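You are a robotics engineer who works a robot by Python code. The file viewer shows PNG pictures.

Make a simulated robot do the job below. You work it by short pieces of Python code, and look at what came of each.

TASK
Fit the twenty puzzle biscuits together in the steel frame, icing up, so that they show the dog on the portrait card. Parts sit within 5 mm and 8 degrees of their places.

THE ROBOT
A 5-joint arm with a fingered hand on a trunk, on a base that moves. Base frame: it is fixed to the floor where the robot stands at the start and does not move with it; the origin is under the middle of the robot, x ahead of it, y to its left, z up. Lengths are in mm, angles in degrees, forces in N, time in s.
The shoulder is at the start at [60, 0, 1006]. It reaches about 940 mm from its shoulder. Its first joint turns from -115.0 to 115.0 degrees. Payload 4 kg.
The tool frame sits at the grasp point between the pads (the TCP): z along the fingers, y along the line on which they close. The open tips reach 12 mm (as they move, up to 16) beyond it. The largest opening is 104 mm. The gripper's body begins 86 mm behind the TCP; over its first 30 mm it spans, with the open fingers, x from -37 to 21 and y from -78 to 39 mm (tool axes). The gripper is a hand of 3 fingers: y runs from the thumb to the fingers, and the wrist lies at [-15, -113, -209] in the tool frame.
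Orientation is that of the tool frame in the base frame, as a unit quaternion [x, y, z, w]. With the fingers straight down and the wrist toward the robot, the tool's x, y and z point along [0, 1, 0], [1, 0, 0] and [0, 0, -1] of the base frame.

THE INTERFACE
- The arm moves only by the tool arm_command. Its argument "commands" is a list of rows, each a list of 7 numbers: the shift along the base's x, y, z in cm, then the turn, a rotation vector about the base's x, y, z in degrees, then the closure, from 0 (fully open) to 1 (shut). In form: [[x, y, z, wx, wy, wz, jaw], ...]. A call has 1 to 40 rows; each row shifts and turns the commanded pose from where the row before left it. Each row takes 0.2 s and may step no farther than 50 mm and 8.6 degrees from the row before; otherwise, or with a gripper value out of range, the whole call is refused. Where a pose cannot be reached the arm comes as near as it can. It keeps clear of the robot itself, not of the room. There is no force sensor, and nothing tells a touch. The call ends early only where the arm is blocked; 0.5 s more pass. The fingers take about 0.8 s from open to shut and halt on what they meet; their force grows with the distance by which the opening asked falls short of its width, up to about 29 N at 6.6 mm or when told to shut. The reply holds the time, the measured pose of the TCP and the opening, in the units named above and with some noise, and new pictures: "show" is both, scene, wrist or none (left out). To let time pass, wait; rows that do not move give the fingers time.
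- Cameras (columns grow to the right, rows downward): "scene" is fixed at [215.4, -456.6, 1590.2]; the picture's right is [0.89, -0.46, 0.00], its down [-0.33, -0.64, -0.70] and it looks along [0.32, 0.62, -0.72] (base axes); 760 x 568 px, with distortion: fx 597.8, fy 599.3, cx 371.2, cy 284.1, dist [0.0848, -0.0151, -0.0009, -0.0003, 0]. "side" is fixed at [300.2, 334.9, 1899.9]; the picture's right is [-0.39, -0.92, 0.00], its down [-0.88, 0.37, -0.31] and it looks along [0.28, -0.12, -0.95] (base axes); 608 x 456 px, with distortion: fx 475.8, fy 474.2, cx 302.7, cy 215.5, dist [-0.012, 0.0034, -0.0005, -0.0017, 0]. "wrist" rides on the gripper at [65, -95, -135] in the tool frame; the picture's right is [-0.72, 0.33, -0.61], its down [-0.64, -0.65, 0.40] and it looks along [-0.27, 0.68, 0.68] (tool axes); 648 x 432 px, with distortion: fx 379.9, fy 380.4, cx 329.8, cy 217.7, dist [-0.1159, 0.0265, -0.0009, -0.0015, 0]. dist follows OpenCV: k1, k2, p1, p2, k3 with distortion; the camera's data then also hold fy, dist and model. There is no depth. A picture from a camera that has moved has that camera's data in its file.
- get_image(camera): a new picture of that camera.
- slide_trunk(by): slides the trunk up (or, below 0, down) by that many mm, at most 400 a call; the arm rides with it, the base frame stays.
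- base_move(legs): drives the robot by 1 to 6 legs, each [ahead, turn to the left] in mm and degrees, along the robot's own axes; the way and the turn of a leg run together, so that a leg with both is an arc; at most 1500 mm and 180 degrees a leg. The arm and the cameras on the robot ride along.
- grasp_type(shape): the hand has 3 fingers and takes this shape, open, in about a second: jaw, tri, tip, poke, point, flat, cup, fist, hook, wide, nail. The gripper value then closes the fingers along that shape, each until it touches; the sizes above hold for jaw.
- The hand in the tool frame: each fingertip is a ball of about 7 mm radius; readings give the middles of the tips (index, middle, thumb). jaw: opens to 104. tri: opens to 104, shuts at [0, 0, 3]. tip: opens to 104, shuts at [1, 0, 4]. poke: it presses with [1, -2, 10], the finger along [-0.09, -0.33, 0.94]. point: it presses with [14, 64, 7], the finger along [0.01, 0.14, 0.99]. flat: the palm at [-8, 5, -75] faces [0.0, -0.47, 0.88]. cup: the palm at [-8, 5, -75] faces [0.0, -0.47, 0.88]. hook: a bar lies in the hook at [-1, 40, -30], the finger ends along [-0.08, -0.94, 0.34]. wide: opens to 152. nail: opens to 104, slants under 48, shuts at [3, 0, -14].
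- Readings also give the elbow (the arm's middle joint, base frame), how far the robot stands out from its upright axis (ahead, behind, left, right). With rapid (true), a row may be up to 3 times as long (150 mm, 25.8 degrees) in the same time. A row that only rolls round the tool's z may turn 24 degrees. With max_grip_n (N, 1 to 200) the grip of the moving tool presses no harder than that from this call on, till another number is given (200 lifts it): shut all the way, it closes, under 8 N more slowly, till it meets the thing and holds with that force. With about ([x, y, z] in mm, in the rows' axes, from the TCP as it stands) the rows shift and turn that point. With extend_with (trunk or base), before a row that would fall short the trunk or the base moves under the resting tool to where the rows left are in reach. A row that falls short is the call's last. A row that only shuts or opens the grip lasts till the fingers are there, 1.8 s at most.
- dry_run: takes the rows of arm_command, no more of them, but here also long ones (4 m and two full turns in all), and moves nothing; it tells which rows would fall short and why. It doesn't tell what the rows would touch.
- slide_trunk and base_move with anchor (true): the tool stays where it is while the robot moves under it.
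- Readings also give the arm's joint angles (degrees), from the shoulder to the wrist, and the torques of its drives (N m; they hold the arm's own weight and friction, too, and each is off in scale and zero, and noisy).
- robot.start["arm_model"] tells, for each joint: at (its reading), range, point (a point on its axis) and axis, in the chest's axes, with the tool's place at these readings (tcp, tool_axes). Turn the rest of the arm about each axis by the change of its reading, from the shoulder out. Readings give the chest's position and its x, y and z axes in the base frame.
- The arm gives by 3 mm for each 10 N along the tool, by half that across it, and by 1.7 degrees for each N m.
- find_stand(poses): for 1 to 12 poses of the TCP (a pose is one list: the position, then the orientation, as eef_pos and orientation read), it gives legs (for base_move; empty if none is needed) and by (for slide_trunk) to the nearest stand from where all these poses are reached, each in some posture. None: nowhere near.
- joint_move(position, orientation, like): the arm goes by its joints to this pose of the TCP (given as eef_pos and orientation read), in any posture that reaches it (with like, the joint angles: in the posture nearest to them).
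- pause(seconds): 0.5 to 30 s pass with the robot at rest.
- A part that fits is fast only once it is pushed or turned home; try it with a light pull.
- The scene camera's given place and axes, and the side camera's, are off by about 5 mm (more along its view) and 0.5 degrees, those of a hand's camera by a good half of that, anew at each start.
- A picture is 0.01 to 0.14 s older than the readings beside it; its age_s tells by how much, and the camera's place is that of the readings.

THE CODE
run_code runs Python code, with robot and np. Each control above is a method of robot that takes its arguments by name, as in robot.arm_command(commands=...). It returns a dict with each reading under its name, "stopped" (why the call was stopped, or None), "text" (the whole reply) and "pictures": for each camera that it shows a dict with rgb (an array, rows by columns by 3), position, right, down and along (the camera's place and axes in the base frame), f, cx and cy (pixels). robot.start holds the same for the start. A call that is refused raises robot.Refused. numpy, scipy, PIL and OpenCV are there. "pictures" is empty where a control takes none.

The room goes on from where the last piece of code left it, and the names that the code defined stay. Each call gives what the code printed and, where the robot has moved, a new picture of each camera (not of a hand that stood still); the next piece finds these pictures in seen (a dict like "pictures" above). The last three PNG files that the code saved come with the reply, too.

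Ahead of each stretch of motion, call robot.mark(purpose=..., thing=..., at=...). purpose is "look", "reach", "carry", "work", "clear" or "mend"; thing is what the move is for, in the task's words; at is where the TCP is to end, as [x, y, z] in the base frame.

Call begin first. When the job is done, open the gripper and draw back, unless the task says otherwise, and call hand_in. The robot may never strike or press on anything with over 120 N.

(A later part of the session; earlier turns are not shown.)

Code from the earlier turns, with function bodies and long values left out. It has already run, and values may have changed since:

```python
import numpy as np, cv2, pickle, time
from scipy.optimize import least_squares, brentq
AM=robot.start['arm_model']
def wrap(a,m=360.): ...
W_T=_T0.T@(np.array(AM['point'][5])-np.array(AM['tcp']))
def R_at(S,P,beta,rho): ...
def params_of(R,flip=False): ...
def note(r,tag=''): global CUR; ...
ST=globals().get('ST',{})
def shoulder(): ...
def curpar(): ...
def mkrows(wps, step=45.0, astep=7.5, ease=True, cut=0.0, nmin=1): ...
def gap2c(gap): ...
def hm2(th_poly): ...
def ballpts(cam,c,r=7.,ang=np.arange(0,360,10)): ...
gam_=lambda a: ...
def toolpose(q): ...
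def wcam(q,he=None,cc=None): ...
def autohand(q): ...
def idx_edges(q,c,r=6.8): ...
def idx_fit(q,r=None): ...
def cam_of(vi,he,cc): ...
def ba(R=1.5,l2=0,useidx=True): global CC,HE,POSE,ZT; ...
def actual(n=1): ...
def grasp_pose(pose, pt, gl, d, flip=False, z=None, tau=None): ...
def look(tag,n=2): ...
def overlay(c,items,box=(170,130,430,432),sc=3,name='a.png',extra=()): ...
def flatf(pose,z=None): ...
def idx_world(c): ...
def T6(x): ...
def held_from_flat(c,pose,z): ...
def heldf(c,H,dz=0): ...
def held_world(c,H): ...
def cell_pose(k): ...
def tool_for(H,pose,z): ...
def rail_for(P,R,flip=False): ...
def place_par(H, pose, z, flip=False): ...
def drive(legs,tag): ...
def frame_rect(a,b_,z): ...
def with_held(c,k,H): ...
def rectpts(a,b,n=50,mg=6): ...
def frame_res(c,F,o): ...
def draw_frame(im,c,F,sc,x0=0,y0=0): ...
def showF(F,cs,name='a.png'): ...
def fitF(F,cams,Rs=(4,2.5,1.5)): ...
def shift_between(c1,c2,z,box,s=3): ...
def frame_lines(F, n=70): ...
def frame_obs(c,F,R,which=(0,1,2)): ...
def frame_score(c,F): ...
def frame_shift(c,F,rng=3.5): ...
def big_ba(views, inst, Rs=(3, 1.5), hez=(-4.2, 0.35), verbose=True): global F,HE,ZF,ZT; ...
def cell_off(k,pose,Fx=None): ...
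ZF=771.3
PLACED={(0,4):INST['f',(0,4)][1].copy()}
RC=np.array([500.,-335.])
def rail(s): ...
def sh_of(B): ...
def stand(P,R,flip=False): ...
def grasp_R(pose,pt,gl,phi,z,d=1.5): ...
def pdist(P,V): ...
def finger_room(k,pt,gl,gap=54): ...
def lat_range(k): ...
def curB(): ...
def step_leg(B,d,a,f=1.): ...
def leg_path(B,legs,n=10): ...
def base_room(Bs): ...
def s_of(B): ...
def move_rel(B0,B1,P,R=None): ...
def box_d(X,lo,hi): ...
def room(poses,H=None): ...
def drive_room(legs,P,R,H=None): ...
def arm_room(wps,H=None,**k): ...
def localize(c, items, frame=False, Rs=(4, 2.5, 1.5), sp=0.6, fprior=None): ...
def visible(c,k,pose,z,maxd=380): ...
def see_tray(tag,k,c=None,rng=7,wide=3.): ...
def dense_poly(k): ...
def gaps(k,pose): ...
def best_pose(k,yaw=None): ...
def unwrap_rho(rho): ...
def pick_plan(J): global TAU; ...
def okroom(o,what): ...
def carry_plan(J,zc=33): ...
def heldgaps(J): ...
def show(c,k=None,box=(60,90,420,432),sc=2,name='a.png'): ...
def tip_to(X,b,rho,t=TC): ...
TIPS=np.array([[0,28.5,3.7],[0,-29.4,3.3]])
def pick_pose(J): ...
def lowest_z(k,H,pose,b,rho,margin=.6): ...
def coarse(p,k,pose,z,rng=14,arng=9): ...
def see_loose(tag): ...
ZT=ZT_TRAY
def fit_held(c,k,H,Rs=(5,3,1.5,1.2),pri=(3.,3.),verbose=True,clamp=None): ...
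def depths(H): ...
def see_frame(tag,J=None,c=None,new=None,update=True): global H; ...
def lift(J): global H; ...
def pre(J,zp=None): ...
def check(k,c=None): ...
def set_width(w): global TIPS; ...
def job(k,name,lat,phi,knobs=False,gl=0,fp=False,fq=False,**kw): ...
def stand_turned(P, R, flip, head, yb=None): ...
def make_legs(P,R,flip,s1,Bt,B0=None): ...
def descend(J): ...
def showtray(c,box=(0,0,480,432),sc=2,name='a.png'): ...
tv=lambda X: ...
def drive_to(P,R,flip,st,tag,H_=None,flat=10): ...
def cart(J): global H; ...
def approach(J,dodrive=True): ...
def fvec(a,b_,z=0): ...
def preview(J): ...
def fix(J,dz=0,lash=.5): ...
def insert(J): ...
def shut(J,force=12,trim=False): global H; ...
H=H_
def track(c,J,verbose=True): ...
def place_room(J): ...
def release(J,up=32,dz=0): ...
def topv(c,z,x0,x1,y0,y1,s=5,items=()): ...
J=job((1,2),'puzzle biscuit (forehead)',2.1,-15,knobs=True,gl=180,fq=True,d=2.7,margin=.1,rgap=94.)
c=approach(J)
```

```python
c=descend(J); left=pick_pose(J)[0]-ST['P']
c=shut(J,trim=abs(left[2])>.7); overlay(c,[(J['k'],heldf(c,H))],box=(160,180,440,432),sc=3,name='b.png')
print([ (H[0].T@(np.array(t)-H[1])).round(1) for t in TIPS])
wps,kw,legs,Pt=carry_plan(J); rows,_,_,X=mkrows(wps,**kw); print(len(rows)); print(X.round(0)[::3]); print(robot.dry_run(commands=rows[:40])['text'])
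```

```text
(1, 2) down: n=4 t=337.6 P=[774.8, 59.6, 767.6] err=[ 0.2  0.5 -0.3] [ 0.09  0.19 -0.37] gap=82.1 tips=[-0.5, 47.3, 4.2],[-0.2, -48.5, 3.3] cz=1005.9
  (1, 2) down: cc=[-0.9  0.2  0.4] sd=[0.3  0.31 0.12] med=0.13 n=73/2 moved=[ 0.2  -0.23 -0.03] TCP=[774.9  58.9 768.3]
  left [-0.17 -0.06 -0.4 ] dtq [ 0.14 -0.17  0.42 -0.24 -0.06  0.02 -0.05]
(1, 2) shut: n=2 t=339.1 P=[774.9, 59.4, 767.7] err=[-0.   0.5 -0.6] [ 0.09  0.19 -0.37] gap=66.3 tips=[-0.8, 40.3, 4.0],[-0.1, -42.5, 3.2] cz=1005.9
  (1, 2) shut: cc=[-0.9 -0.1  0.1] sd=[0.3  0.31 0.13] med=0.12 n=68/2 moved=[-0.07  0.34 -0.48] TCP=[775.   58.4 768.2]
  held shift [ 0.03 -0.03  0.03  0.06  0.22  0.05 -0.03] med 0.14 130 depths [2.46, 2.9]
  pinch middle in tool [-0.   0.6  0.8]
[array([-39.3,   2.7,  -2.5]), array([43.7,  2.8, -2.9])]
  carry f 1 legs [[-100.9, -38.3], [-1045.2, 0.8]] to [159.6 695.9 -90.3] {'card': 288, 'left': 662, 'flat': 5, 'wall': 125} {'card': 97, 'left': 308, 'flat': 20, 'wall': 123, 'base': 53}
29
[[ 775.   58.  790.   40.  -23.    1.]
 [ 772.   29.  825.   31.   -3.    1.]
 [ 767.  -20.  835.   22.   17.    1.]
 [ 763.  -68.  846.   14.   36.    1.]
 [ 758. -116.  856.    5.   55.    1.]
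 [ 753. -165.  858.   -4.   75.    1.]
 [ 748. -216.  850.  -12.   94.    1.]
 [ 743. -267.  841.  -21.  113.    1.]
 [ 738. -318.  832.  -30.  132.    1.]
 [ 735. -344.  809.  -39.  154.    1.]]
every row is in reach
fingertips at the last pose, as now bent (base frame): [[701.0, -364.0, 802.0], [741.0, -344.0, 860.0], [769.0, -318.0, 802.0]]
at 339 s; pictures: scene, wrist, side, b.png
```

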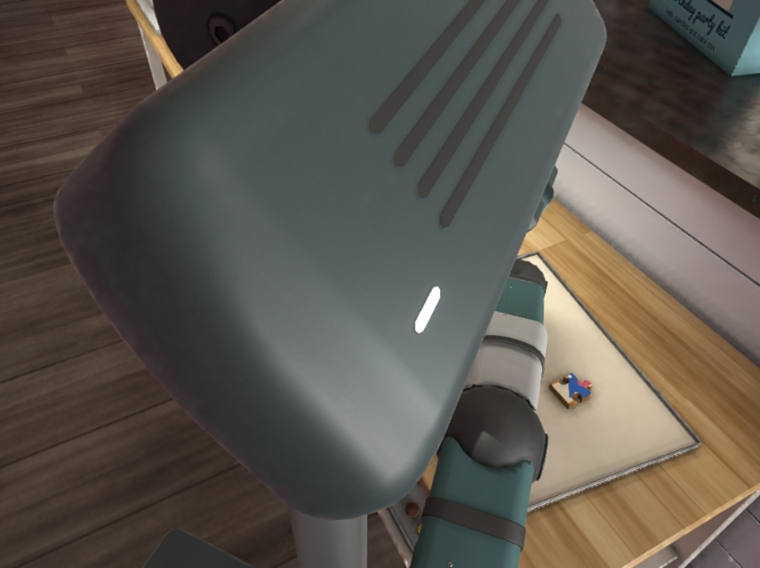

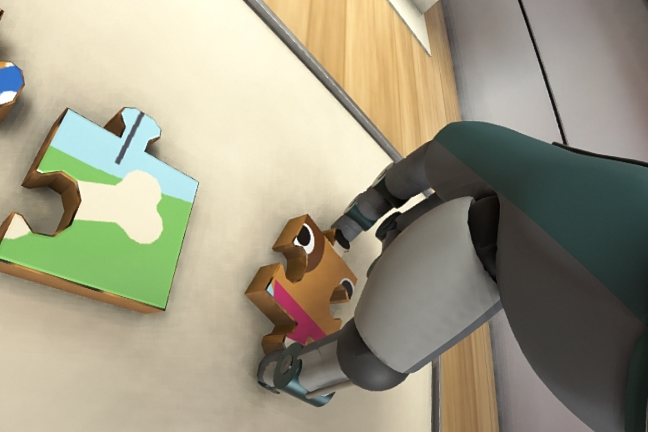

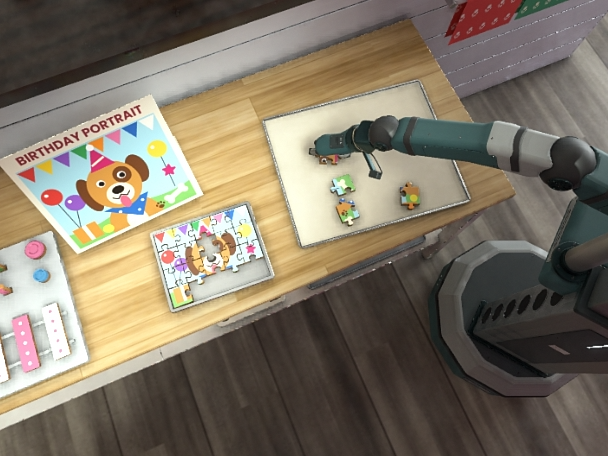

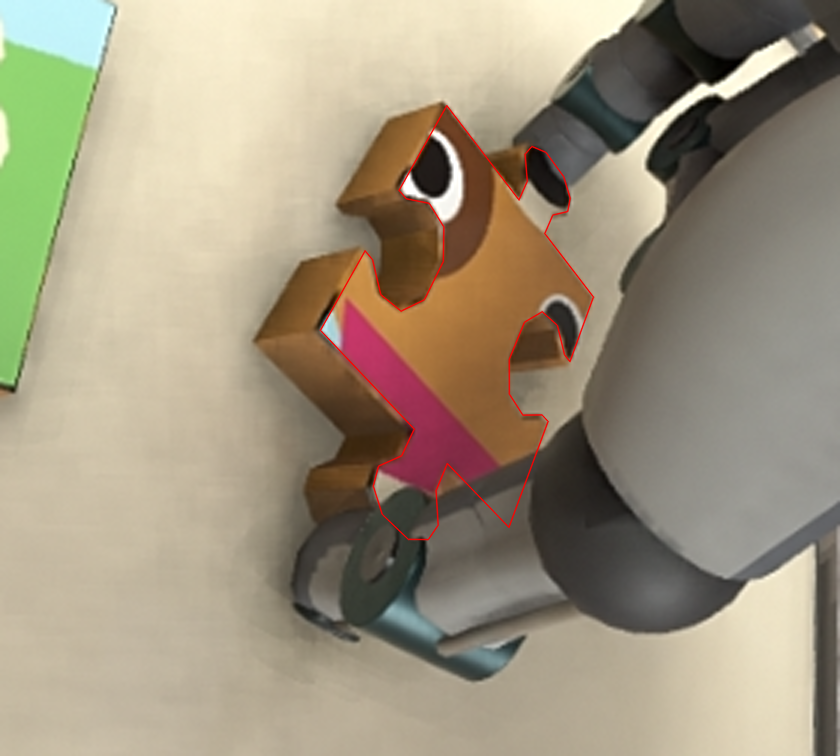

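```python
src='''
def arc_legs(P,R,flip,Bt,d1,B0=None):
    B0=curB() if B0 is None else B0;th=params_of(R,flip)[0];W=P+R@W_T;n=np.array([-np.sin(np.radians(th)),np.cos(np.radians(th))])
    x0=np.array([d1,Bt[2]-B0[2]-5,-(Bt[1]-B0[1])-d1,5.])
    def f(x):
        pa=leg_path(B0,x.reshape(2,2),6);B=pa[-1]
        return np.r_[(W-sh_of(B))[:2]@n*3,(B[:2]-Bt[:2])/5,(B[2]-Bt[2])/1.,(x[0]-d1)/3,max(0,min(42,base_room(B0[None]))-base_room(pa))]
    return least_squares(f,x0).x.reshape(2,2)
def carry_plan(J,zc=33):
    k=J['k'];Pt,Rt=tool_for(H,cell_pose(k),ZF+zc);st=J.get('stand2') or stand(Pt,Rt,J['fq']);B0=curB()
    legs=arc_legs(Pt,Rt,J['fq'],st[1],J['arc']) if J.get('arc') else make_legs(Pt,Rt,J['fq'],st[0],st[1]);B1=leg_path(B0,legs)[-1]
    th,b,rho=params_of(Rt,J['fq']);rho=unwrap_rho(rho);Prel=move_rel(B1,B0,Pt);S=shoulder();_,b0,r0=curpar();P0=ST['P']
    a0,a1=[np.degrees(np.arctan2(*(p-S)[1::-1])) for p in(P0,Prel)];ra=np.linalg.norm((Prel-S)[:2])+J.get('rplus',0);kw=dict(cut=20,astep=8.3)
    for f in J.get('fs',(1,.85,.7,.55,.4,.2,0)):
        a=np.radians(a0+f*wrap(a1-a0));Pm=np.r_[S[:2]+ra*np.array([np.cos(a),np.sin(a)]),Pt[2]];wps=[(P0+[0,0,24],b0,r0,1)]
        if b0*b<0: wps+=[(P0+[0,0,50],b0*.9,r0+.05*(rho-r0),1),((P0+Pm)/2*[1,1,0]+[0,0,ZT+95],0,(r0+rho)/2,1),(Pm+[0,0,22],b*.85,rho+.08*(r0-rho),1)]
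        wps.append((Pm,b,rho,1));o1=arm_room(wps,H,**kw);o2=drive_room(legs,Pm,R_at(S,Pm,b,rho),H)
        tr=np.array([move_rel(B0,B,Pm) for B in leg_path(B0,legs,16)]);o2['table']=round(min(tr[:,0].min()-RC[0],tr[:,1].min()-RC[1]))
        if min(o1['card'],o2['card'])>=J.get('cardmin',22) and min(o1['left'],o2['left'],o1['wall'],o2['wall'])>25 and o2['table']>=J.get('tablemin',25): break
    else: print(o1,o2);raise RuntimeError('no way')
    print('  carry f',f,'legs',legs.round(1).tolist(),'to',B1.round(1),'hand ends',tr[-1].round(),o1,o2);return wps,kw,legs,Pt
def cart(J):
    global H
    k=J['k'];Pt,Rt=tool_for(H,cell_pose(k),ZF+33);st=J.get('stand2') or stand(Pt,Rt,J['fq'])
    if J.get('arc'):
        legs=arc_legs(Pt,Rt,J['fq'],st[1],J['arc']);okroom(drive_room(legs,ST['P'],ST['R'],H),('drive',10));drive(legs[:1],f'{k} turn')
        if CUR['finger_gap']<30: raise RuntimeError('biscuit lost')
        B0=curB();Bt=st[1];th=params_of(Rt,J['fq'])[0];W=Pt+Rt@W_T;n=np.array([-np.sin(np.radians(th)),np.cos(np.radians(th))])
        def f(x):
            B=step_leg(B0,*x);return np.r_[(W-sh_of(B))[:2]@n*3,(B[:2]-Bt[:2])/5,(B[2]-Bt[2])/1.5]
        legs=least_squares(f,legs[1]).x[None];okroom(drive_room(legs,ST['P'],ST['R'],H),('drive',10));c=drive(legs,f'{k} over')
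    else: c=drive_to(Pt,Rt,J['fq'],st,f'{k} over',H)
    H,med=track(c,J);return c
'''
open('lib30.py','w').write(src);exec(src)
for arc in(-200,-260,-320,-400):
    J['arc']=arc
    try: print(arc);wps,kw,legs,Pt=carry_plan(J)
    except Exception as e_: print(repr(e_))
```

```text
-200
{'card': 288, 'left': 662, 'flat': 5, 'wall': 210} {'card': 14, 'left': 42, 'flat': 20, 'wall': 160, 'base': 53, 'table': 45}
RuntimeError('no way')
-260
{'card': 288, 'left': 662, 'flat': 5, 'wall': 210} {'card': 14, 'left': 42, 'flat': 20, 'wall': 160, 'base': 53, 'table': 85}
RuntimeError('no way')
-320
{'card': 288, 'left': 662, 'flat': 5, 'wall': 210} {'card': 14, 'left': 42, 'flat': 20, 'wall': 160, 'base': 53, 'table': 101}
RuntimeError('no way')
-400
  carry f 0.55 legs [[-400.0, -47.9], [-765.4, 10.7]] to [160.  695.6 -90. ] hand ends [694. 554. 805.] {'card': 288, 'left': 662, 'flat': 5, 'wall': 178} {'card': 45, 'left': 191, 'flat': 20, 'wall': 163, 'base': 53, 'table': 31}
at 339 s; pictures: none, as the robot has not moved
```

```python
J['arc']=-400;J['rplus']=-30;J['cardmin']=55
c=lift(J); c=cart(J); print(curB(),ST['P'])
tp=best_pose(J['k']);print(place_par(H,tp,ZF+18,J['fq']))
```

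```text
carry f 0.55 legs [[-400.0, -47.9], [-765.4, 10.7]] to [160.  695.6 -90. ] hand ends [665. 558. 805.] {'card': 288, 'left': 662, 'flat': 5, 'wall': 198} {'card': 70, 'left': 186, 'flat': 20, 'wall': 193, 'base': 53, 'table': 41}
(1, 2) lift: n=28 t=345.0 P=[662.9, -245.5, 805.4] err=[-0.2  1.7  0.2] [-0.35  0.19 -0.08] gap=66.3 tips=[-0.8, 40.3, 4.0],[-0.4, -42.1, 3.3] cz=1005.9
  held shift [ 0.02  0.02  0.29  0.18 -0.17  0.35 -0.04] med 0.08 126 depths [2.64, 3.33]
  room ('drive', 10) {'card': 68, 'left': 184, 'flat': 21, 'wall': 191, 'base': 53}
(1, 2) turn [[-400.0, -47.9]] t 347.7 chest [84.8, -62.9, 1005.8] -100.3 P [ 558.9 -288.6  804.2]
  room ('drive', 10) {'card': 71, 'left': 191, 'flat': 19, 'wall': 193, 'base': 55}
(1, 2) over [[-765.0, 9.5]] t 351.9 chest [159.7, 698.5, 1005.6] -90.73 P [664.2 555.5 804.6]
  held shift [ 0.17 -0.03  0.18  0.44  0.03  0.32 -0.06] med 0.13 128 depths [2.68, 3.08]
[159.7   698.5   -90.733] [664.201 555.492 804.591]
(array([661.945, 435.761, 789.98 ]), np.float64(-40.0644043481414), np.float64(156.7475781130293), array([-0.012, -0.067,  0.198]))
at 352 s; pictures: scene, wrist, side
```

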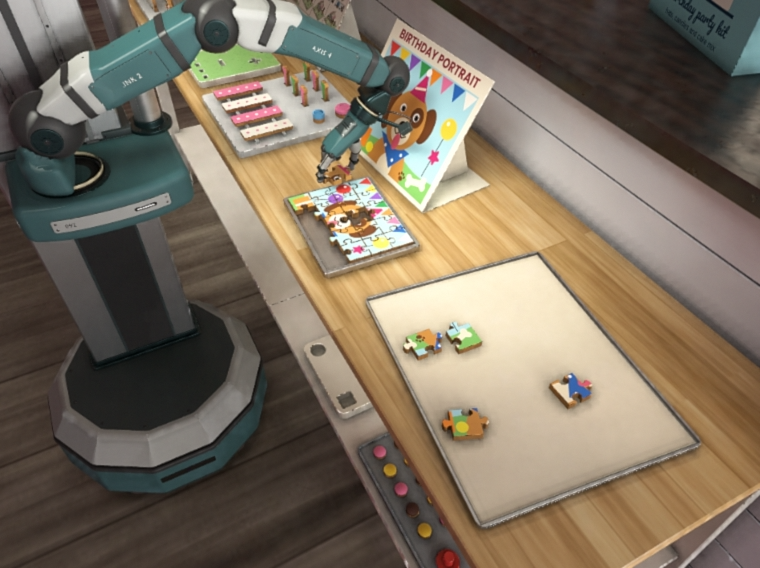

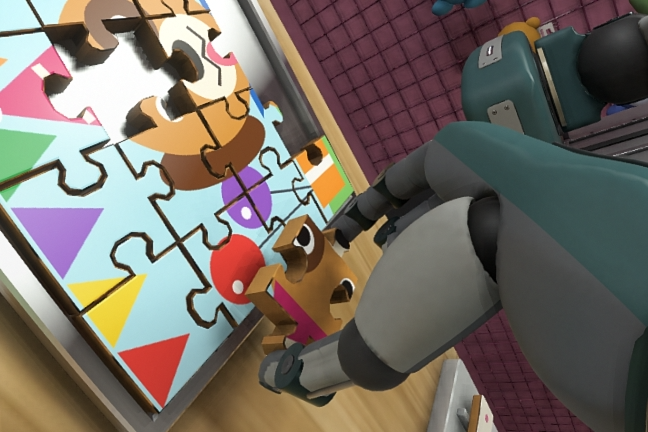

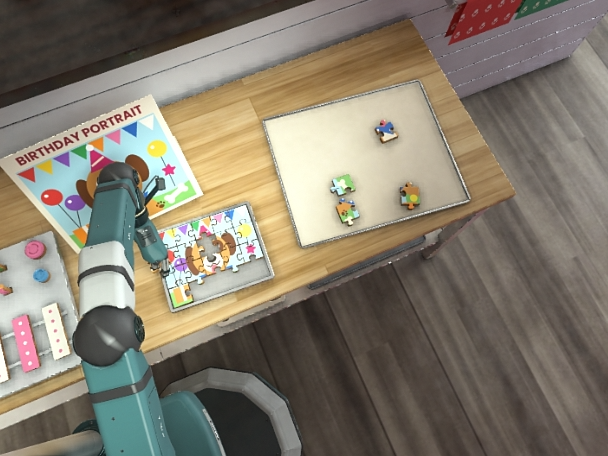

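```python
c=see_frame('(1, 2) view',J)
print({k:cell_off(k,PLACED[k]).round(1).tolist() for k in sorted(PLACED)})
J['lead']=(0,-.1)
c=pre(J,zp=17); heldgaps(J); show(c,J['k'],box=(100,100,460,432),sc=3)
print(gaps(J['k'],best_pose(J['k'])))
```

```text
held shift [ 0.16 -0.02  0.18  0.46  0.03  0.32 -0.06] med 0.13 128 depths [2.68, 3.08]
  (1, 2) view: cc=[0.4 0.7 0.1] sd=[0.06 0.09 0.1 ] med=0.15 nf=192 np=8  held off=[ -3.79 120.51  12.7 ] z=32.7 tilt=[0.2 0.5]
{(0, 0): [0.5, 0.0, -0.2], (0, 1): [-0.1, 0.7, 0.0], (0, 2): [-0.2, 0.5, 0.1], (0, 3): [-0.5, 0.5, -0.6], (0, 4): [-1.5, 0.5, -0.3], (1, 0): [-0.5, 0.2, 0.5], (1, 1): [-0.3, 0.4, 1.0], (1, 3): [-0.1, 0.3, -1.1], (1, 4): [-0.6, -0.2, 0.1], (2, 0): [-0.6, -0.2, -0.7], (2, 1): [-1.1, -0.4, 1.0], (2, 2): [-0.0, -0.0, 0.5], (2, 3): [-1.0, 0.3, 0.2], (2, 4): [-0.8, -0.0, -0.2], (3, 0): [-0.6, -1.4, 1.5]}
  aim [ 0.04  0.16 -0.1 ] zp 17 yaw/tilt left [-0.01 -0.07  0.22] q [-69.  67.   0.  48.   0. 106. 157.]
  room ('arm', -3) {'card': 74, 'left': 205, 'flat': 4, 'wall': 193}
(1, 2) pre: n=5 t=353.4 P=[661.1, 434.9, 789.2] err=[-0.8 -0.9  0.2] [ 0.14  0.03 -0.02] gap=66.7 tips=[-0.8, 40.3, 4.0],[-0.9, -41.8, 3.1] cz=1005.6
  held shift [ 0.23  0.31  0.41  0.8  -0.05  0.98 -0.05] med 0.17 124 depths [2.87, 3.38]
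  (1, 2) pre: cc=[ 0.1  0.  -0.4] sd=[0.05 0.05 0.06] med=0.13 nf=329 np=10  held off=[-0.58 -0.11  0.45] z=16.7 tilt=[-0.2  0.7]
  gaps {(0, 2): 1.5, (2, 2): 1.3, (1, 1): 0.8, (1, 3): 0.9}
{(0, 2): np.float64(1.5999845593918798), (2, 2): np.float64(1.7951129630546385), (1, 1): np.float64(1.5830555230666574), (1, 3): np.float64(1.4566759250362757)}
at 353 s; pictures: scene, wrist, side, a.png
```

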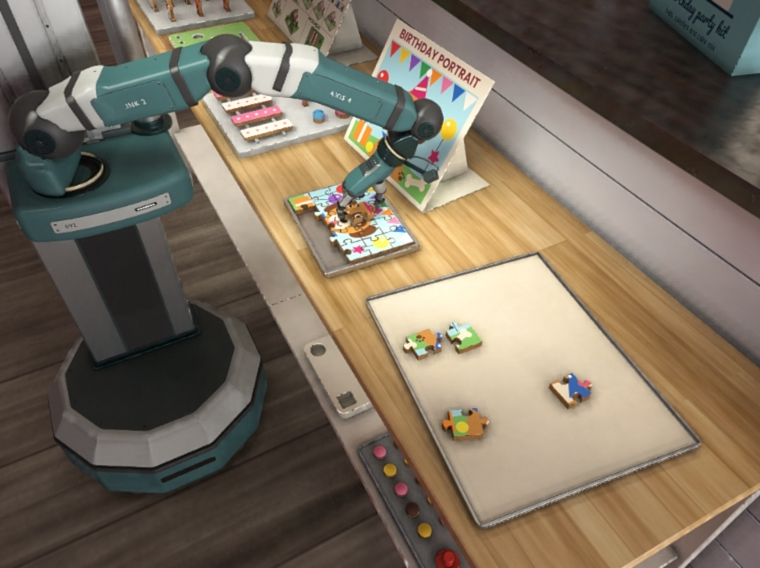

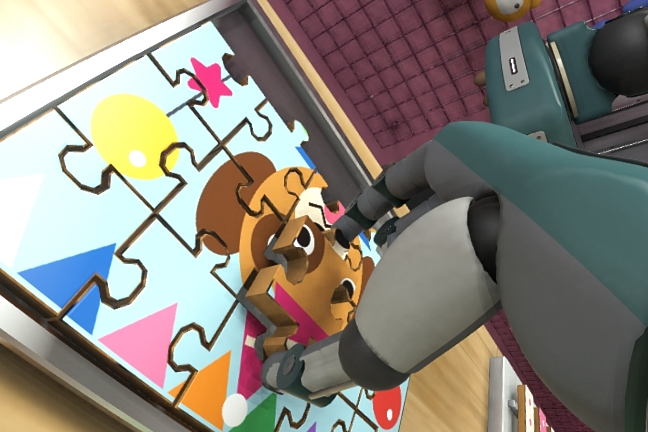

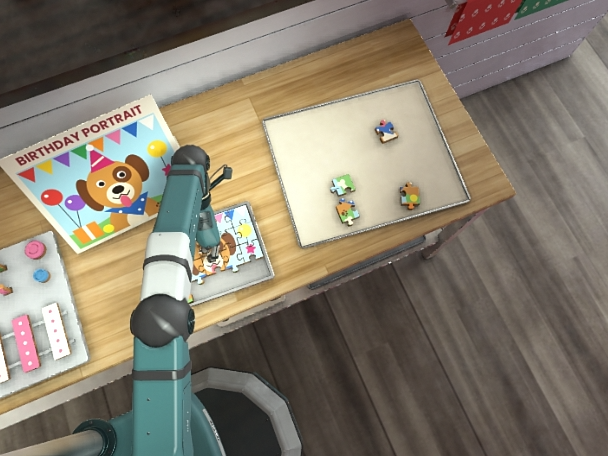

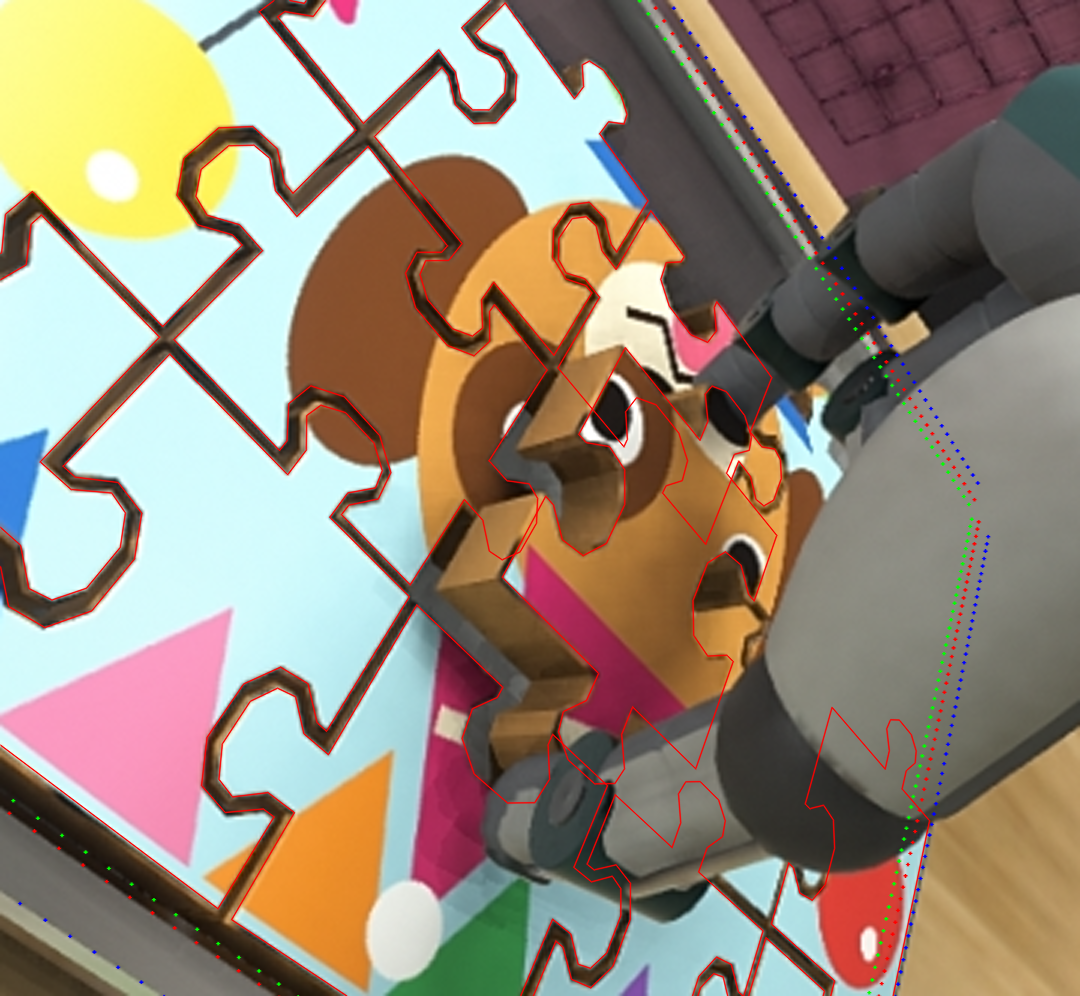

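```python
J['margin']=-.2
Cw,e,g=insert(J)
if min(g.values())>.85 and Cw[2]-ZF<14.3:
    c=release(J); show(c,None,box=(0,20,460,432),sc=3)
    print({k:cell_off(k,PLACED[k]).round(1).tolist() for k in sorted(PLACED)})
else: show(J['c'],J['k'],box=(200,160,420,432),sc=4)
```

```text
insert by [ 0.59  0.17 -3.34] to top 13.4
(1, 2) in: n=1 t=354.0 P=[661.3, 435.9, 785.0] err=[-0.5  0.5 -0.2] [0.07 0.12 0.05] gap=65.7 tips=[-0.8, 40.3, 4.0],[-0.1, -41.9, 3.0] cz=1005.6
  held shift [ 0.06 -0.05  0.32  0.38  0.03  0.51 -0.06] med 0.16 122 depths [2.82, 3.21]
  (1, 2) in: cc=[-0.   0.5  0.2] sd=[0.05 0.04 0.06] med=0.12 nf=320 np=10  held off=[0.19 0.44 0.  ] z=13.7 tilt=[-0.   0.3]
  dtq [ 0.2   0.52  0.03 -0.44  0.02  0.01  0.01]
  gaps {(0, 2): 1.4, (2, 2): 1.6, (1, 1): 1.6, (1, 3): 1.6}
(1, 2) up: n=4 t=356.1 P=[661.4, 435.1, 819.1] err=[-0.8 -0.9  1.5] [ 0.05 -0.04 -0.13] gap=94.0 tips=[0.3, 53.4, 3.9],[-0.2, -55.0, 3.0] cz=1005.6
  (1, 2) seated: cc=[-0.4  0.9 -0.7] sd=[0.06 0.06 0.07] med=0.13 nf=358 np=11 
  SEATED (1, 2) off [ 0.21  1.24 -0.02] dz 0.0 tilt [ 0.  -0.3] med 0.1 gaps {(0, 2): 1.3, (2, 2): 1.0, (1, 1): 0.9, (1, 3): 1.2}
{(0, 0): [0.5, 0.0, -0.2], (0, 1): [-0.1, 0.9, 0.2], (0, 2): [-0.3, 0.6, 0.2], (0, 3): [-0.6, 0.6, -0.5], (0, 4): [-1.4, 0.5, 0.0], (1, 0): [-0.5, 0.4, 0.5], (1, 1): [-0.4, 0.6, 1.0], (1, 2): [0.2, 1.2, -0.0], (1, 3): [-0.2, 0.3, -0.9], (1, 4): [-0.7, -0.1, 0.1], (2, 0): [-0.6, -0.2, -0.7], (2, 1): [-1.2, -0.2, 1.0], (2, 2): [-0.2, 0.4, 0.5], (2, 3): [-1.0, 0.4, 0.2], (2, 4): [-0.9, 0.1, -0.2], (3, 0): [-0.6, -1.4, 1.5]}
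at 356 s; pictures: scene, wrist, side, a.png
```

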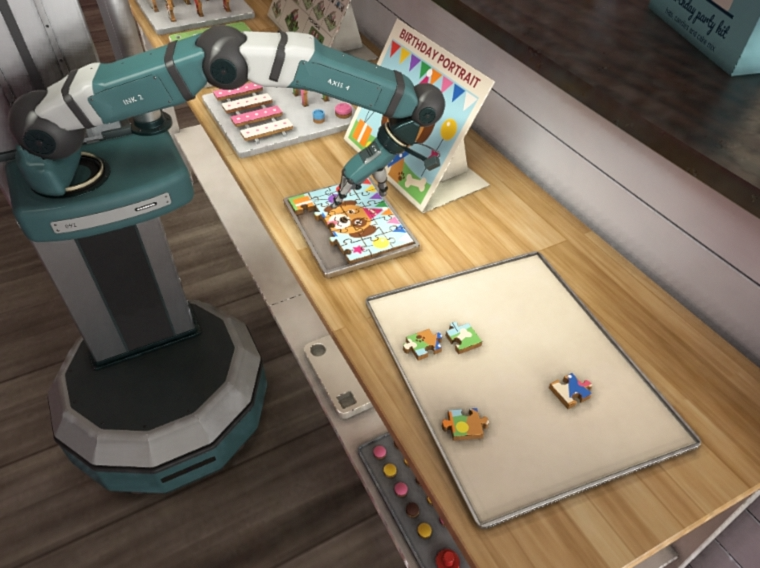

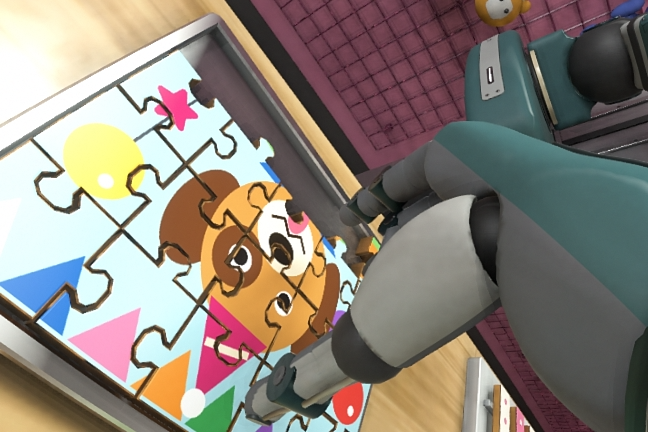

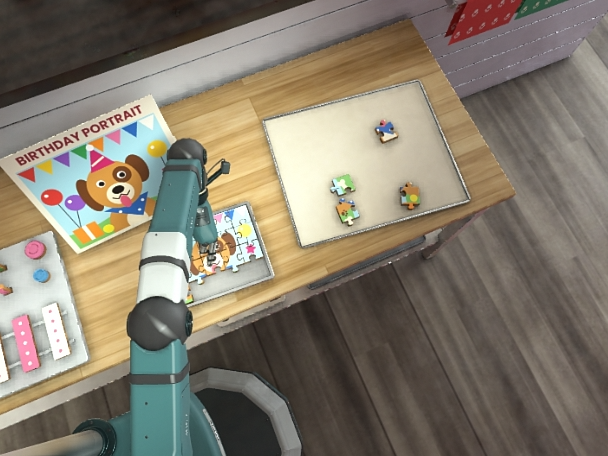

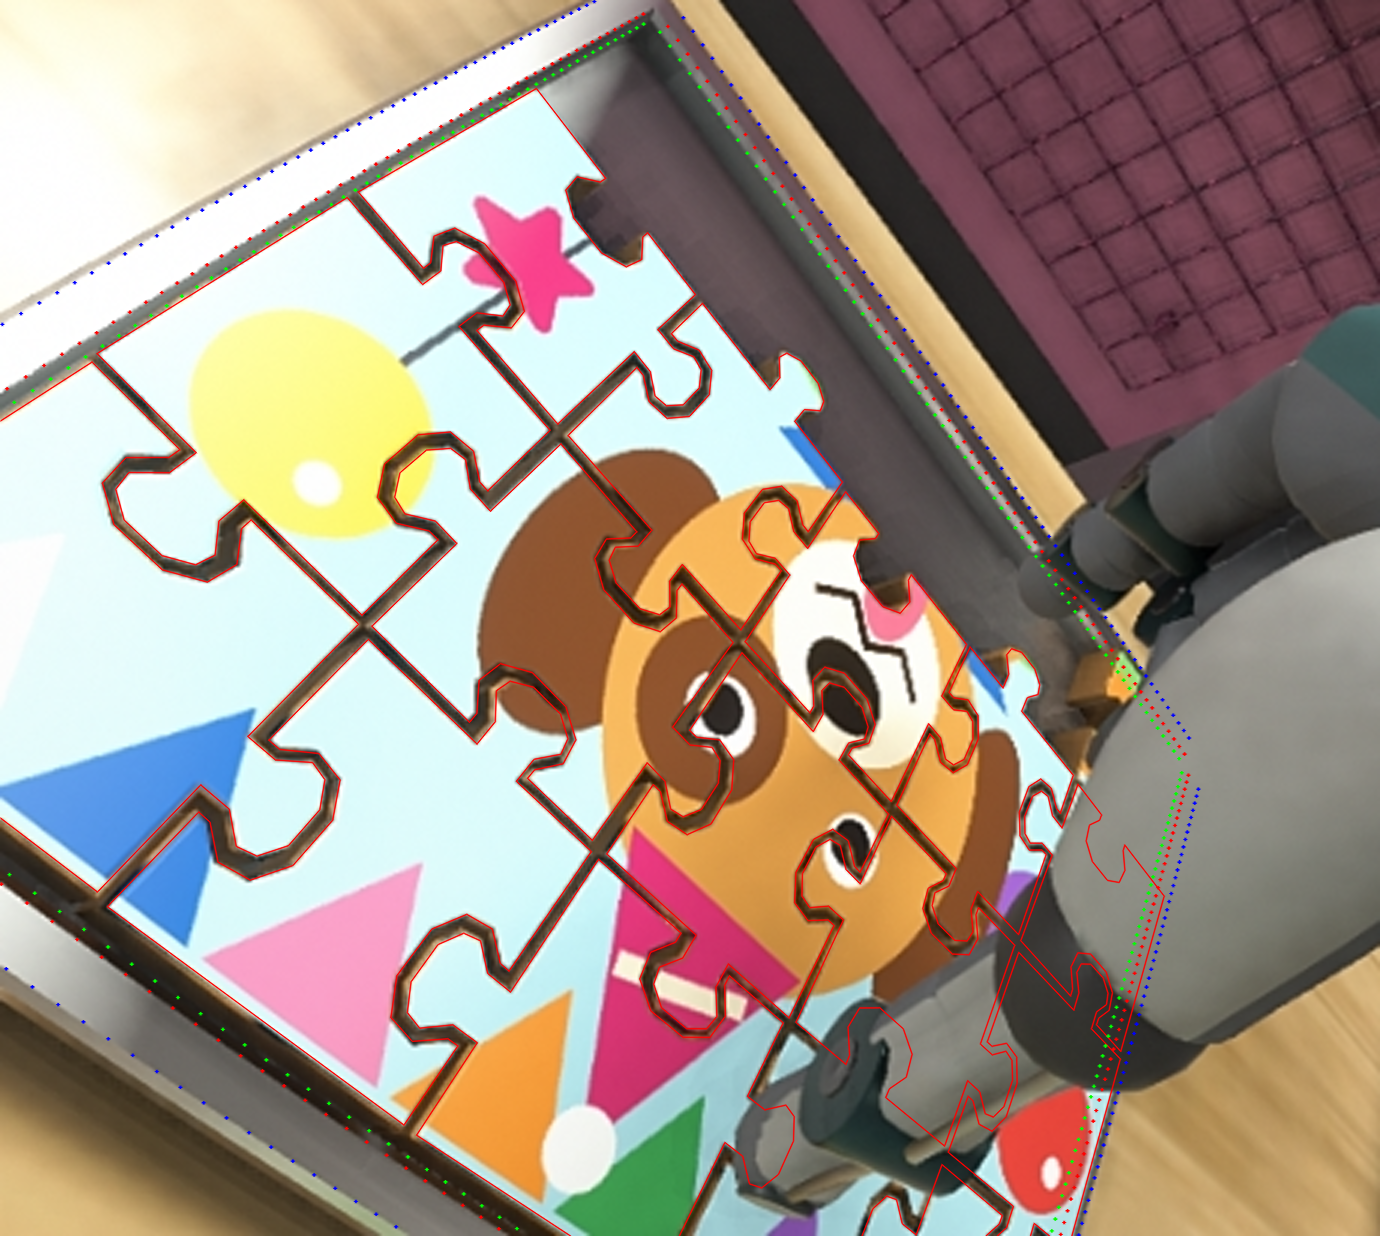

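```python
for k,lat,kn,gl,fp,fq,phis in(((3,1),4.6,False,180,True,True,(-22,-20,-18,-15,-12)),((3,3),-7,False,0,False,False,(30,35,40,44)),((3,2),-4.5,True,0,False,False,(-20,-15,-10,10,15,20)),((3,4),2.,True,0,False,False,(-20,-15,-10,-5))):
    for phi in phis:
        J=job(k,'x',lat,phi,knobs=kn,gl=gl,fp=fp,fq=fq)
        try: print(phi,end=' ');preview(J)
        except Exception as e_: print('fail',repr(e_))
print(AM['range'])
```

```text
-22 (3, 1) room [167.5 100.6] [4.5 4.5] pick [ 165. -390.  -55.] [-97.  67.   0.  52.   0. 104. 147.] place [160. 772. -90.] [-61.  54.   0.  74.   0.  95. 147.] legs [[1031.0, 1.0], [59.0, 9.0], [0.0, 25.0]] {'card': 104, 'left': 330, 'flat': 35, 'wall': 126, 'base': 54}
-20 (3, 1) room [167.5 100.6] [4.5 4.5] pick [ 168. -409.  -53.] [-97.  68.   0.  49.   0. 105. 149.] place [160. 756. -90.] [-63.  52.   0.  78.   0.  92. 149.] legs [[1030.0, 1.0], [79.0, 12.0], [0.0, 24.0]] {'card': 104, 'left': 330, 'flat': 35, 'wall': 122, 'base': 54}
-18 (3, 1) room [167.5 100.6] [4.5 4.5] pick [ 173. -429.  -51.] [-97.  69.   0.  46.   0. 106. 152.] place [160. 740. -90.] [-65.  51.   0.  81.   0.  90. 152.] legs [[1029.0, 1.0], [100.0, 16.0], [0.0, 23.0]] {'card': 104, 'left': 330, 'flat': 35, 'wall': 117, 'base': 54}
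-15 (3, 1) room [167.5 100.6] [4.5 4.5] pick [ 183. -459.  -48.] [-97.  72.   0.  41.   0. 107. 156.] place [160. 715. -90.] [-68.  48.   0.  85.   0.  87. 156.] legs [[1048.0, -0.0], [120.0, 43.0]] {'card': 104, 'left': 330, 'flat': 35, 'wall': 127, 'base': 54}
-12 (3, 1) room [167.5 100.6] [4.5 4.5] pick [ 197. -490.  -44.] [-97.  75.   0.  35.   0. 110. 161.] place [160. 690. -90.] [-72.  47.   0.  88.   0.  85. 161.] legs [[1051.0, -1.0], [153.0, 47.0]] {'card': 104, 'left': 330, 'flat': 35, 'wall': 124, 'base': 54}
30 (3, 3) room [48.  55.3] [4.5 4.5] pick [160. 823. -90.] [-30.  69.   0.  53.   0.  11.  43.] place [160. 181. -67.] [-97.  26.   0. 142.   0. -35.  43.] legs [[-124.0, 1.0]] {'card': 90, 'left': 201, 'flat': 35, 'wall': 199, 'base': 54}
35 (3, 3) room [48.  55.3] [4.5 4.5] pick [160. 726. -90.] [-34.  55.   0.  84.   0.  -9.  49.] place [160. 144. -63.] [-97.  29.   0. 140.   0. -39.  49.] legs [[-28.0, 1.0]] {'card': 98, 'left': 296, 'flat': 35, 'wall': 200, 'base': 54}
40 (3, 3) room [48.  55.3] [4.5 4.5] pick [160. 657. -90.] [-37.  49.   0. 100.   0. -22.  54.] place [160. 110. -60.] [-97.  32.   0. 138.   0. -43.  54.] legs [[41.0, 1.0]] {'card': 104, 'left': 330, 'flat': 35, 'wall': 200, 'base': 54}
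44 (3, 3) room [48.  55.3] [4.5 4.5] pick [160. 614. -90.] [-40.  47.   0. 108.   0. -31.  57.] place [160.  85. -58.] [-97.  34.   0. 137.   0. -46.  57.] legs [[83.0, 1.0]] {'card': 104, 'left': 330, 'flat': 35, 'wall': 200, 'base': 54}
-20 (3, 2) room [184.7 113.3] [4.5 4.5] pick [160. 214. -90.] [-67.  48.   0.  89.   0.   1. -31.] place [160. 714. -90.] [-63.  24.   0. 135.   0. -21. -31.] legs [[484.0, 1.0]] {'card': 104, 'left': 330, 'flat': 35, 'wall': 200, 'base': 54}
-15 (3, 2) room [184.7 113.3] [4.5 4.5] pick [160. 142. -90.] [-72.  45.   0.  94.   0.   0. -24.] place [160. 661. -90.] [-68.  22.   0. 138.   0. -20. -24.] legs [[556.0, 1.0]] {'card': 104, 'left': 330, 'flat': 35, 'wall': 200, 'base': 54}
-10 (3, 2) room [184.7 113.3] [4.5 4.5] pick [160.  69. -90.] [-78.  43.   0.  97.   0.   0. -16.] place [160. 608. -90.] [-74.  20.   0. 140.   0. -19. -16.] legs [[630.0, 1.0]] {'card': 104, 'left': 330, 'flat': 35, 'wall': 200, 'base': 54}
10 (3, 2) room [184.7 113.3] [4.5 4.5] pick [ 160. -232.  -83.] [-97.  44.   0.  97.   0.  -0.  16.] place [160. 401. -88.] [-97.  20.   0. 143.   0. -21.  16.] legs [[931.0, 1.0], [0.0, 6.0]] {'card': 104, 'left': 330, 'flat': 35, 'wall': 169, 'base': 54}
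15 (3, 2) room [184.7 113.3] [4.5 4.5] pick [ 160. -305.  -77.] [-97.  46.   0.  95.   0.  -1.  24.] place [160. 354. -82.] [-97.  21.   0. 143.   0. -24.  24.] legs [[1003.0, 1.0], [0.0, 12.0]] {'card': 104, 'left': 330, 'flat': 35, 'wall': 149, 'base': 54}
20 (3, 2) room [184.7 113.3] [4.5 4.5] pick [ 162. -374.  -72.] [-97.  48.   0.  92.   0.  -2.  31.] place [160. 308. -76.] [-97.  22.   0. 142.   0. -26.  31.] legs [[1072.0, 2.0], [0.0, 16.0]] {'card': 104, 'left': 330, 'flat': 35, 'wall': 133, 'base': 51}
-20 (3, 4) room [34.3 47.3] [4.5 4.5] pick [ 273. -588.  -34.] [-97.  64.   0.  58.   0.  16. -31.] place [160. 622. -90.] [-63.  23.   0. 136.   0. -21. -31.] legs [[1045.0, -0.0], [284.0, 57.0]] {'card': 104, 'left': 330, 'flat': 35, 'wall': 97, 'base': 54}
-15 (3, 4) room [34.3 47.3] [4.5 4.5] pick [ 337. -633.  -29.] [-97.  67.   0.  51.   0.  22. -24.] place [160. 570. -90.] [-68.  21.   0. 139.   0. -20. -24.] legs [[1026.0, 1.0], [374.0, 61.0]] {'card': 104, 'left': 330, 'flat': 35, 'wall': 66, 'base': 54}
-10 (3, 4) room [34.3 47.3] [4.5 4.5] pick [ 415. -664.  -14.] [-89.  65.   0.  53.   0.  22. -16.] place [160. 518. -90.] [-74.  19.   0. 141.   0. -19. -16.] legs [[1026.0, 1.0], [459.0, 76.0]] {'card': 104, 'left': 330, 'flat': 35, 'wall': 67, 'base': 54}
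-5 (3, 4) room [34.3 47.3] [4.5 4.5] pick [ 505. -675.    0.] [-81.  61.   0.  62.   0.  19.  -8.] place [160. 465. -90.] [-80.  18.   0. 142.   0. -19.  -8.] legs [[1024.0, 1.0], [551.0, 90.0]] {'card': 104, 'left': 330, 'flat': 35, 'wall': 65, 'base': 53}
[[-112.0, 112.0], [-18.0, 155.0], [0.0, 0.0], [2.0, 147.0], [0.0, 0.0], [-115.0, 115.0], [-172.0, 172.0]]
at 356 s; pictures: none, as the robot has not moved
```

```python
J=job((3,1),'puzzle biscuit (ball)',4.8,-16.5,gl=180,fp=True,fq=True,d=2.7,margin=-.1,rgap=81.)
preview(J)
c=approach(J); showtray(c,name='a.png')
```

```text
(3, 1) room [167.4 100.7] [4.5 4.5] pick [ 178. -443.  -49.] [-97.  70.   0.  44.   0. 107. 154.] place [160. 728. -90.] [-66.  49.   0.  83.   0.  89. 154.] legs [[1046.0, -0.0], [104.0, 42.0]] {'card': 104, 'left': 330, 'flat': 35, 'wall': 129, 'base': 54}
  room ('drive', 15) {'card': 104, 'left': 330, 'flat': 35, 'wall': 129, 'base': 54}
(3, 1) stand [[1045.7, -0.3], [104.5, 41.6]] t 363.6 chest [172.7, -437.1, 1005.4] -49.93 P [ 724.5 -309.5  817.1]
  phi -17.4 th 46.7 q [-97.  71.   0.  44.   0. 107. 153.]
  room ('arm', 3) {'card': 411, 'left': 738, 'flat': 6, 'wall': 150}
(3, 1) hover: n=8 t=365.5 P=[582.7, -86.0, 788.7] err=[-0.7 -1.4 -0.2] [-0.01  0.17 -0.05] gap=53.9 tips=[-0.6, 34.3, 4.1],[-0.3, -34.8, 2.6] cz=1005.4
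  (3, 1) hover: cc=[0.  0.  0.5] sd=[0.59 0.59 0.34] med=0.21 n=77/1 moved=[-0.13  0.27 -0.29] TCP=[583.  -85.1 789.4]
at 366 s; pictures: scene, wrist, side, a.png
```

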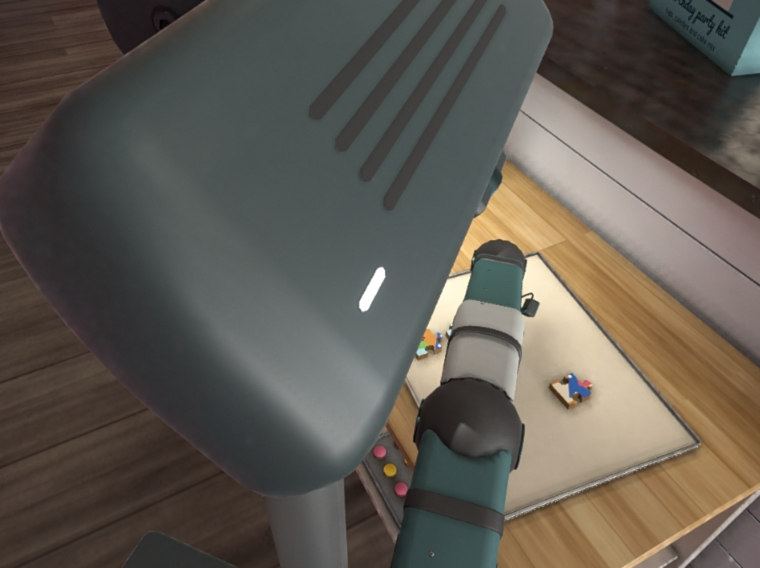

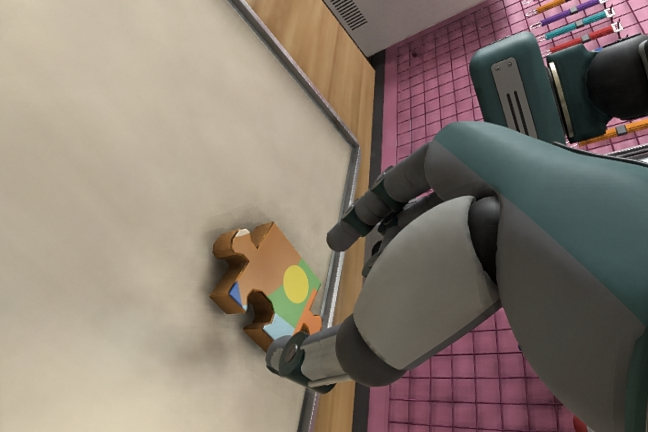

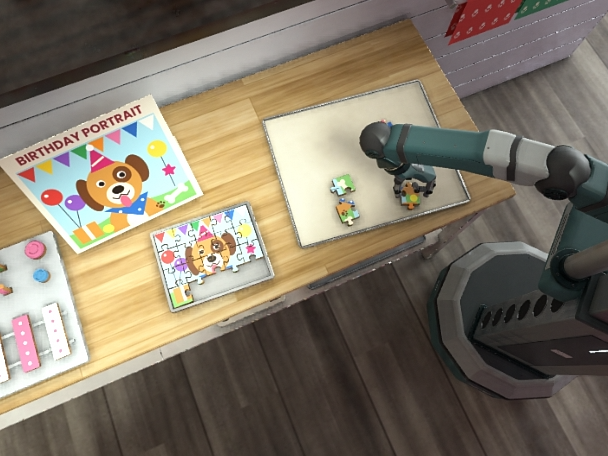

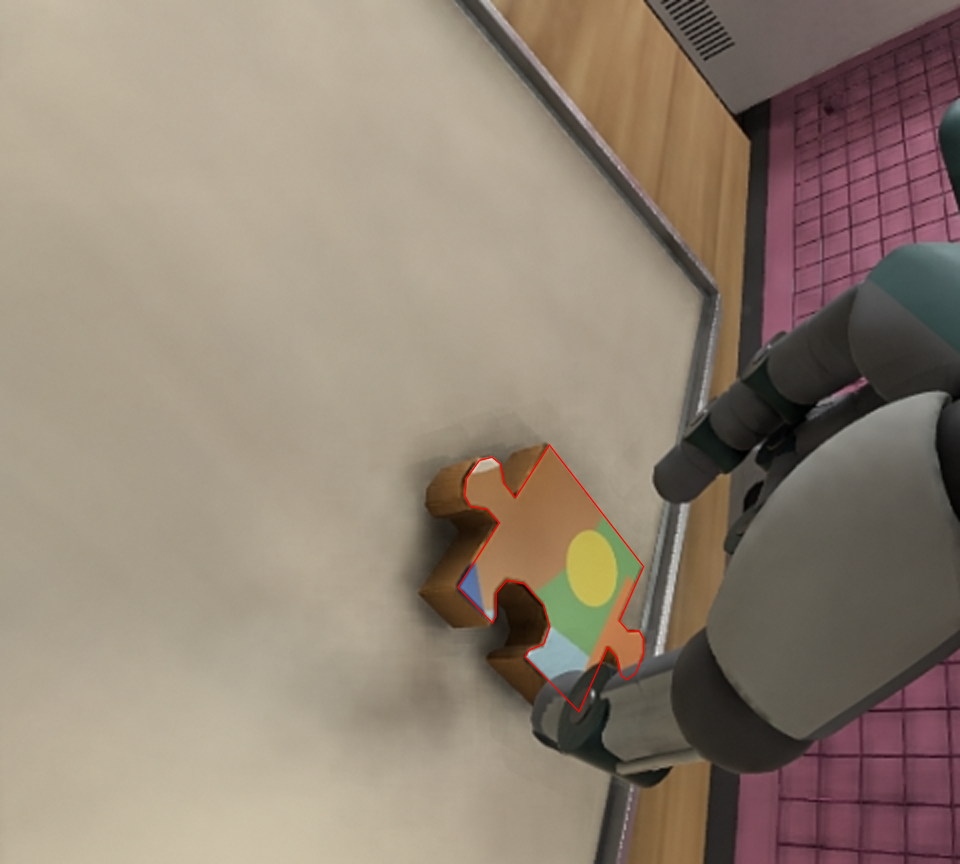

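```python
c=descend(J); left=pick_pose(J)[0]-ST['P']
c=shut(J,trim=abs(left[2])>.7); overlay(c,[(J['k'],heldf(c,H))],box=(160,180,440,432),sc=3,name='b.png')
print([ (H[0].T@(np.array(t)-H[1])).round(1) for t in TIPS])
J['cardmin']=55
for arc in(-250,-320,-400):
    J['arc']=arc
    try: print(arc);wps,kw,legs,Pt=carry_plan(J)
    except Exception as e_: print(repr(e_))
```

```text
(3, 1) down: n=4 t=366.6 P=[582.6, -84.1, 768.3] err=[-0.7  0.2  0.4] [-0.2  -0.17 -0.21] gap=54.0 tips=[-0.6, 34.3, 4.1],[-0.3, -34.8, 2.6] cz=1005.4
  (3, 1) down: cc=[0.1 0.  0.5] sd=[0.56 0.56 0.31] med=0.18 n=65/1 moved=[-0.15  0.74  0.17] TCP=[584.1 -83.3 768.1]
  left [-1.02 -0.28 -0.14] dtq [-0.66  0.   -0.17 -0.11  0.    0.03  0.07]
(3, 1) shut: n=2 t=368.1 P=[582.7, -84.1, 768.4] err=[-1.4 -0.8  0.3] [-0.2  -0.17 -0.21] gap=43.0 tips=[1.2, 27.7, 4.0],[-0.1, -28.6, 3.1] cz=1005.4
  (3, 1) shut: cc=[ 0.1 -0.   0.3] sd=[0.58 0.58 0.39] med=0.28 n=60/1 moved=[ 0.14 -0.23  0.9 ] TCP=[584.3 -83.2 768.1]
  held shift [ 0.02  0.13 -0.01  0.59 -0.61 -0.39 -0.05] med 0.16 121 depths [2.26, 3.16]
  pinch middle in tool [-1.5  1.1  1.3]
[array([-25.8,   4.5,  -2.3]), array([31.2,  3.4, -3.2])]
-250
{'card': 412, 'left': 738, 'flat': 3, 'wall': 292} {'card': 87, 'left': 22, 'flat': 20, 'wall': 248, 'base': 54, 'table': 17}
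RuntimeError('no way')
-320
{'card': 412, 'left': 738, 'flat': 3, 'wall': 292} {'card': 87, 'left': 22, 'flat': 20, 'wall': 248, 'base': 54, 'table': 17}
RuntimeError('no way')
-400
{'card': 412, 'left': 738, 'flat': 3, 'wall': 292} {'card': 87, 'left': 22, 'flat': 20, 'wall': 248, 'base': 54, 'table': 12}
RuntimeError('no way')
at 368 s; pictures: scene, wrist, side, b.png
```

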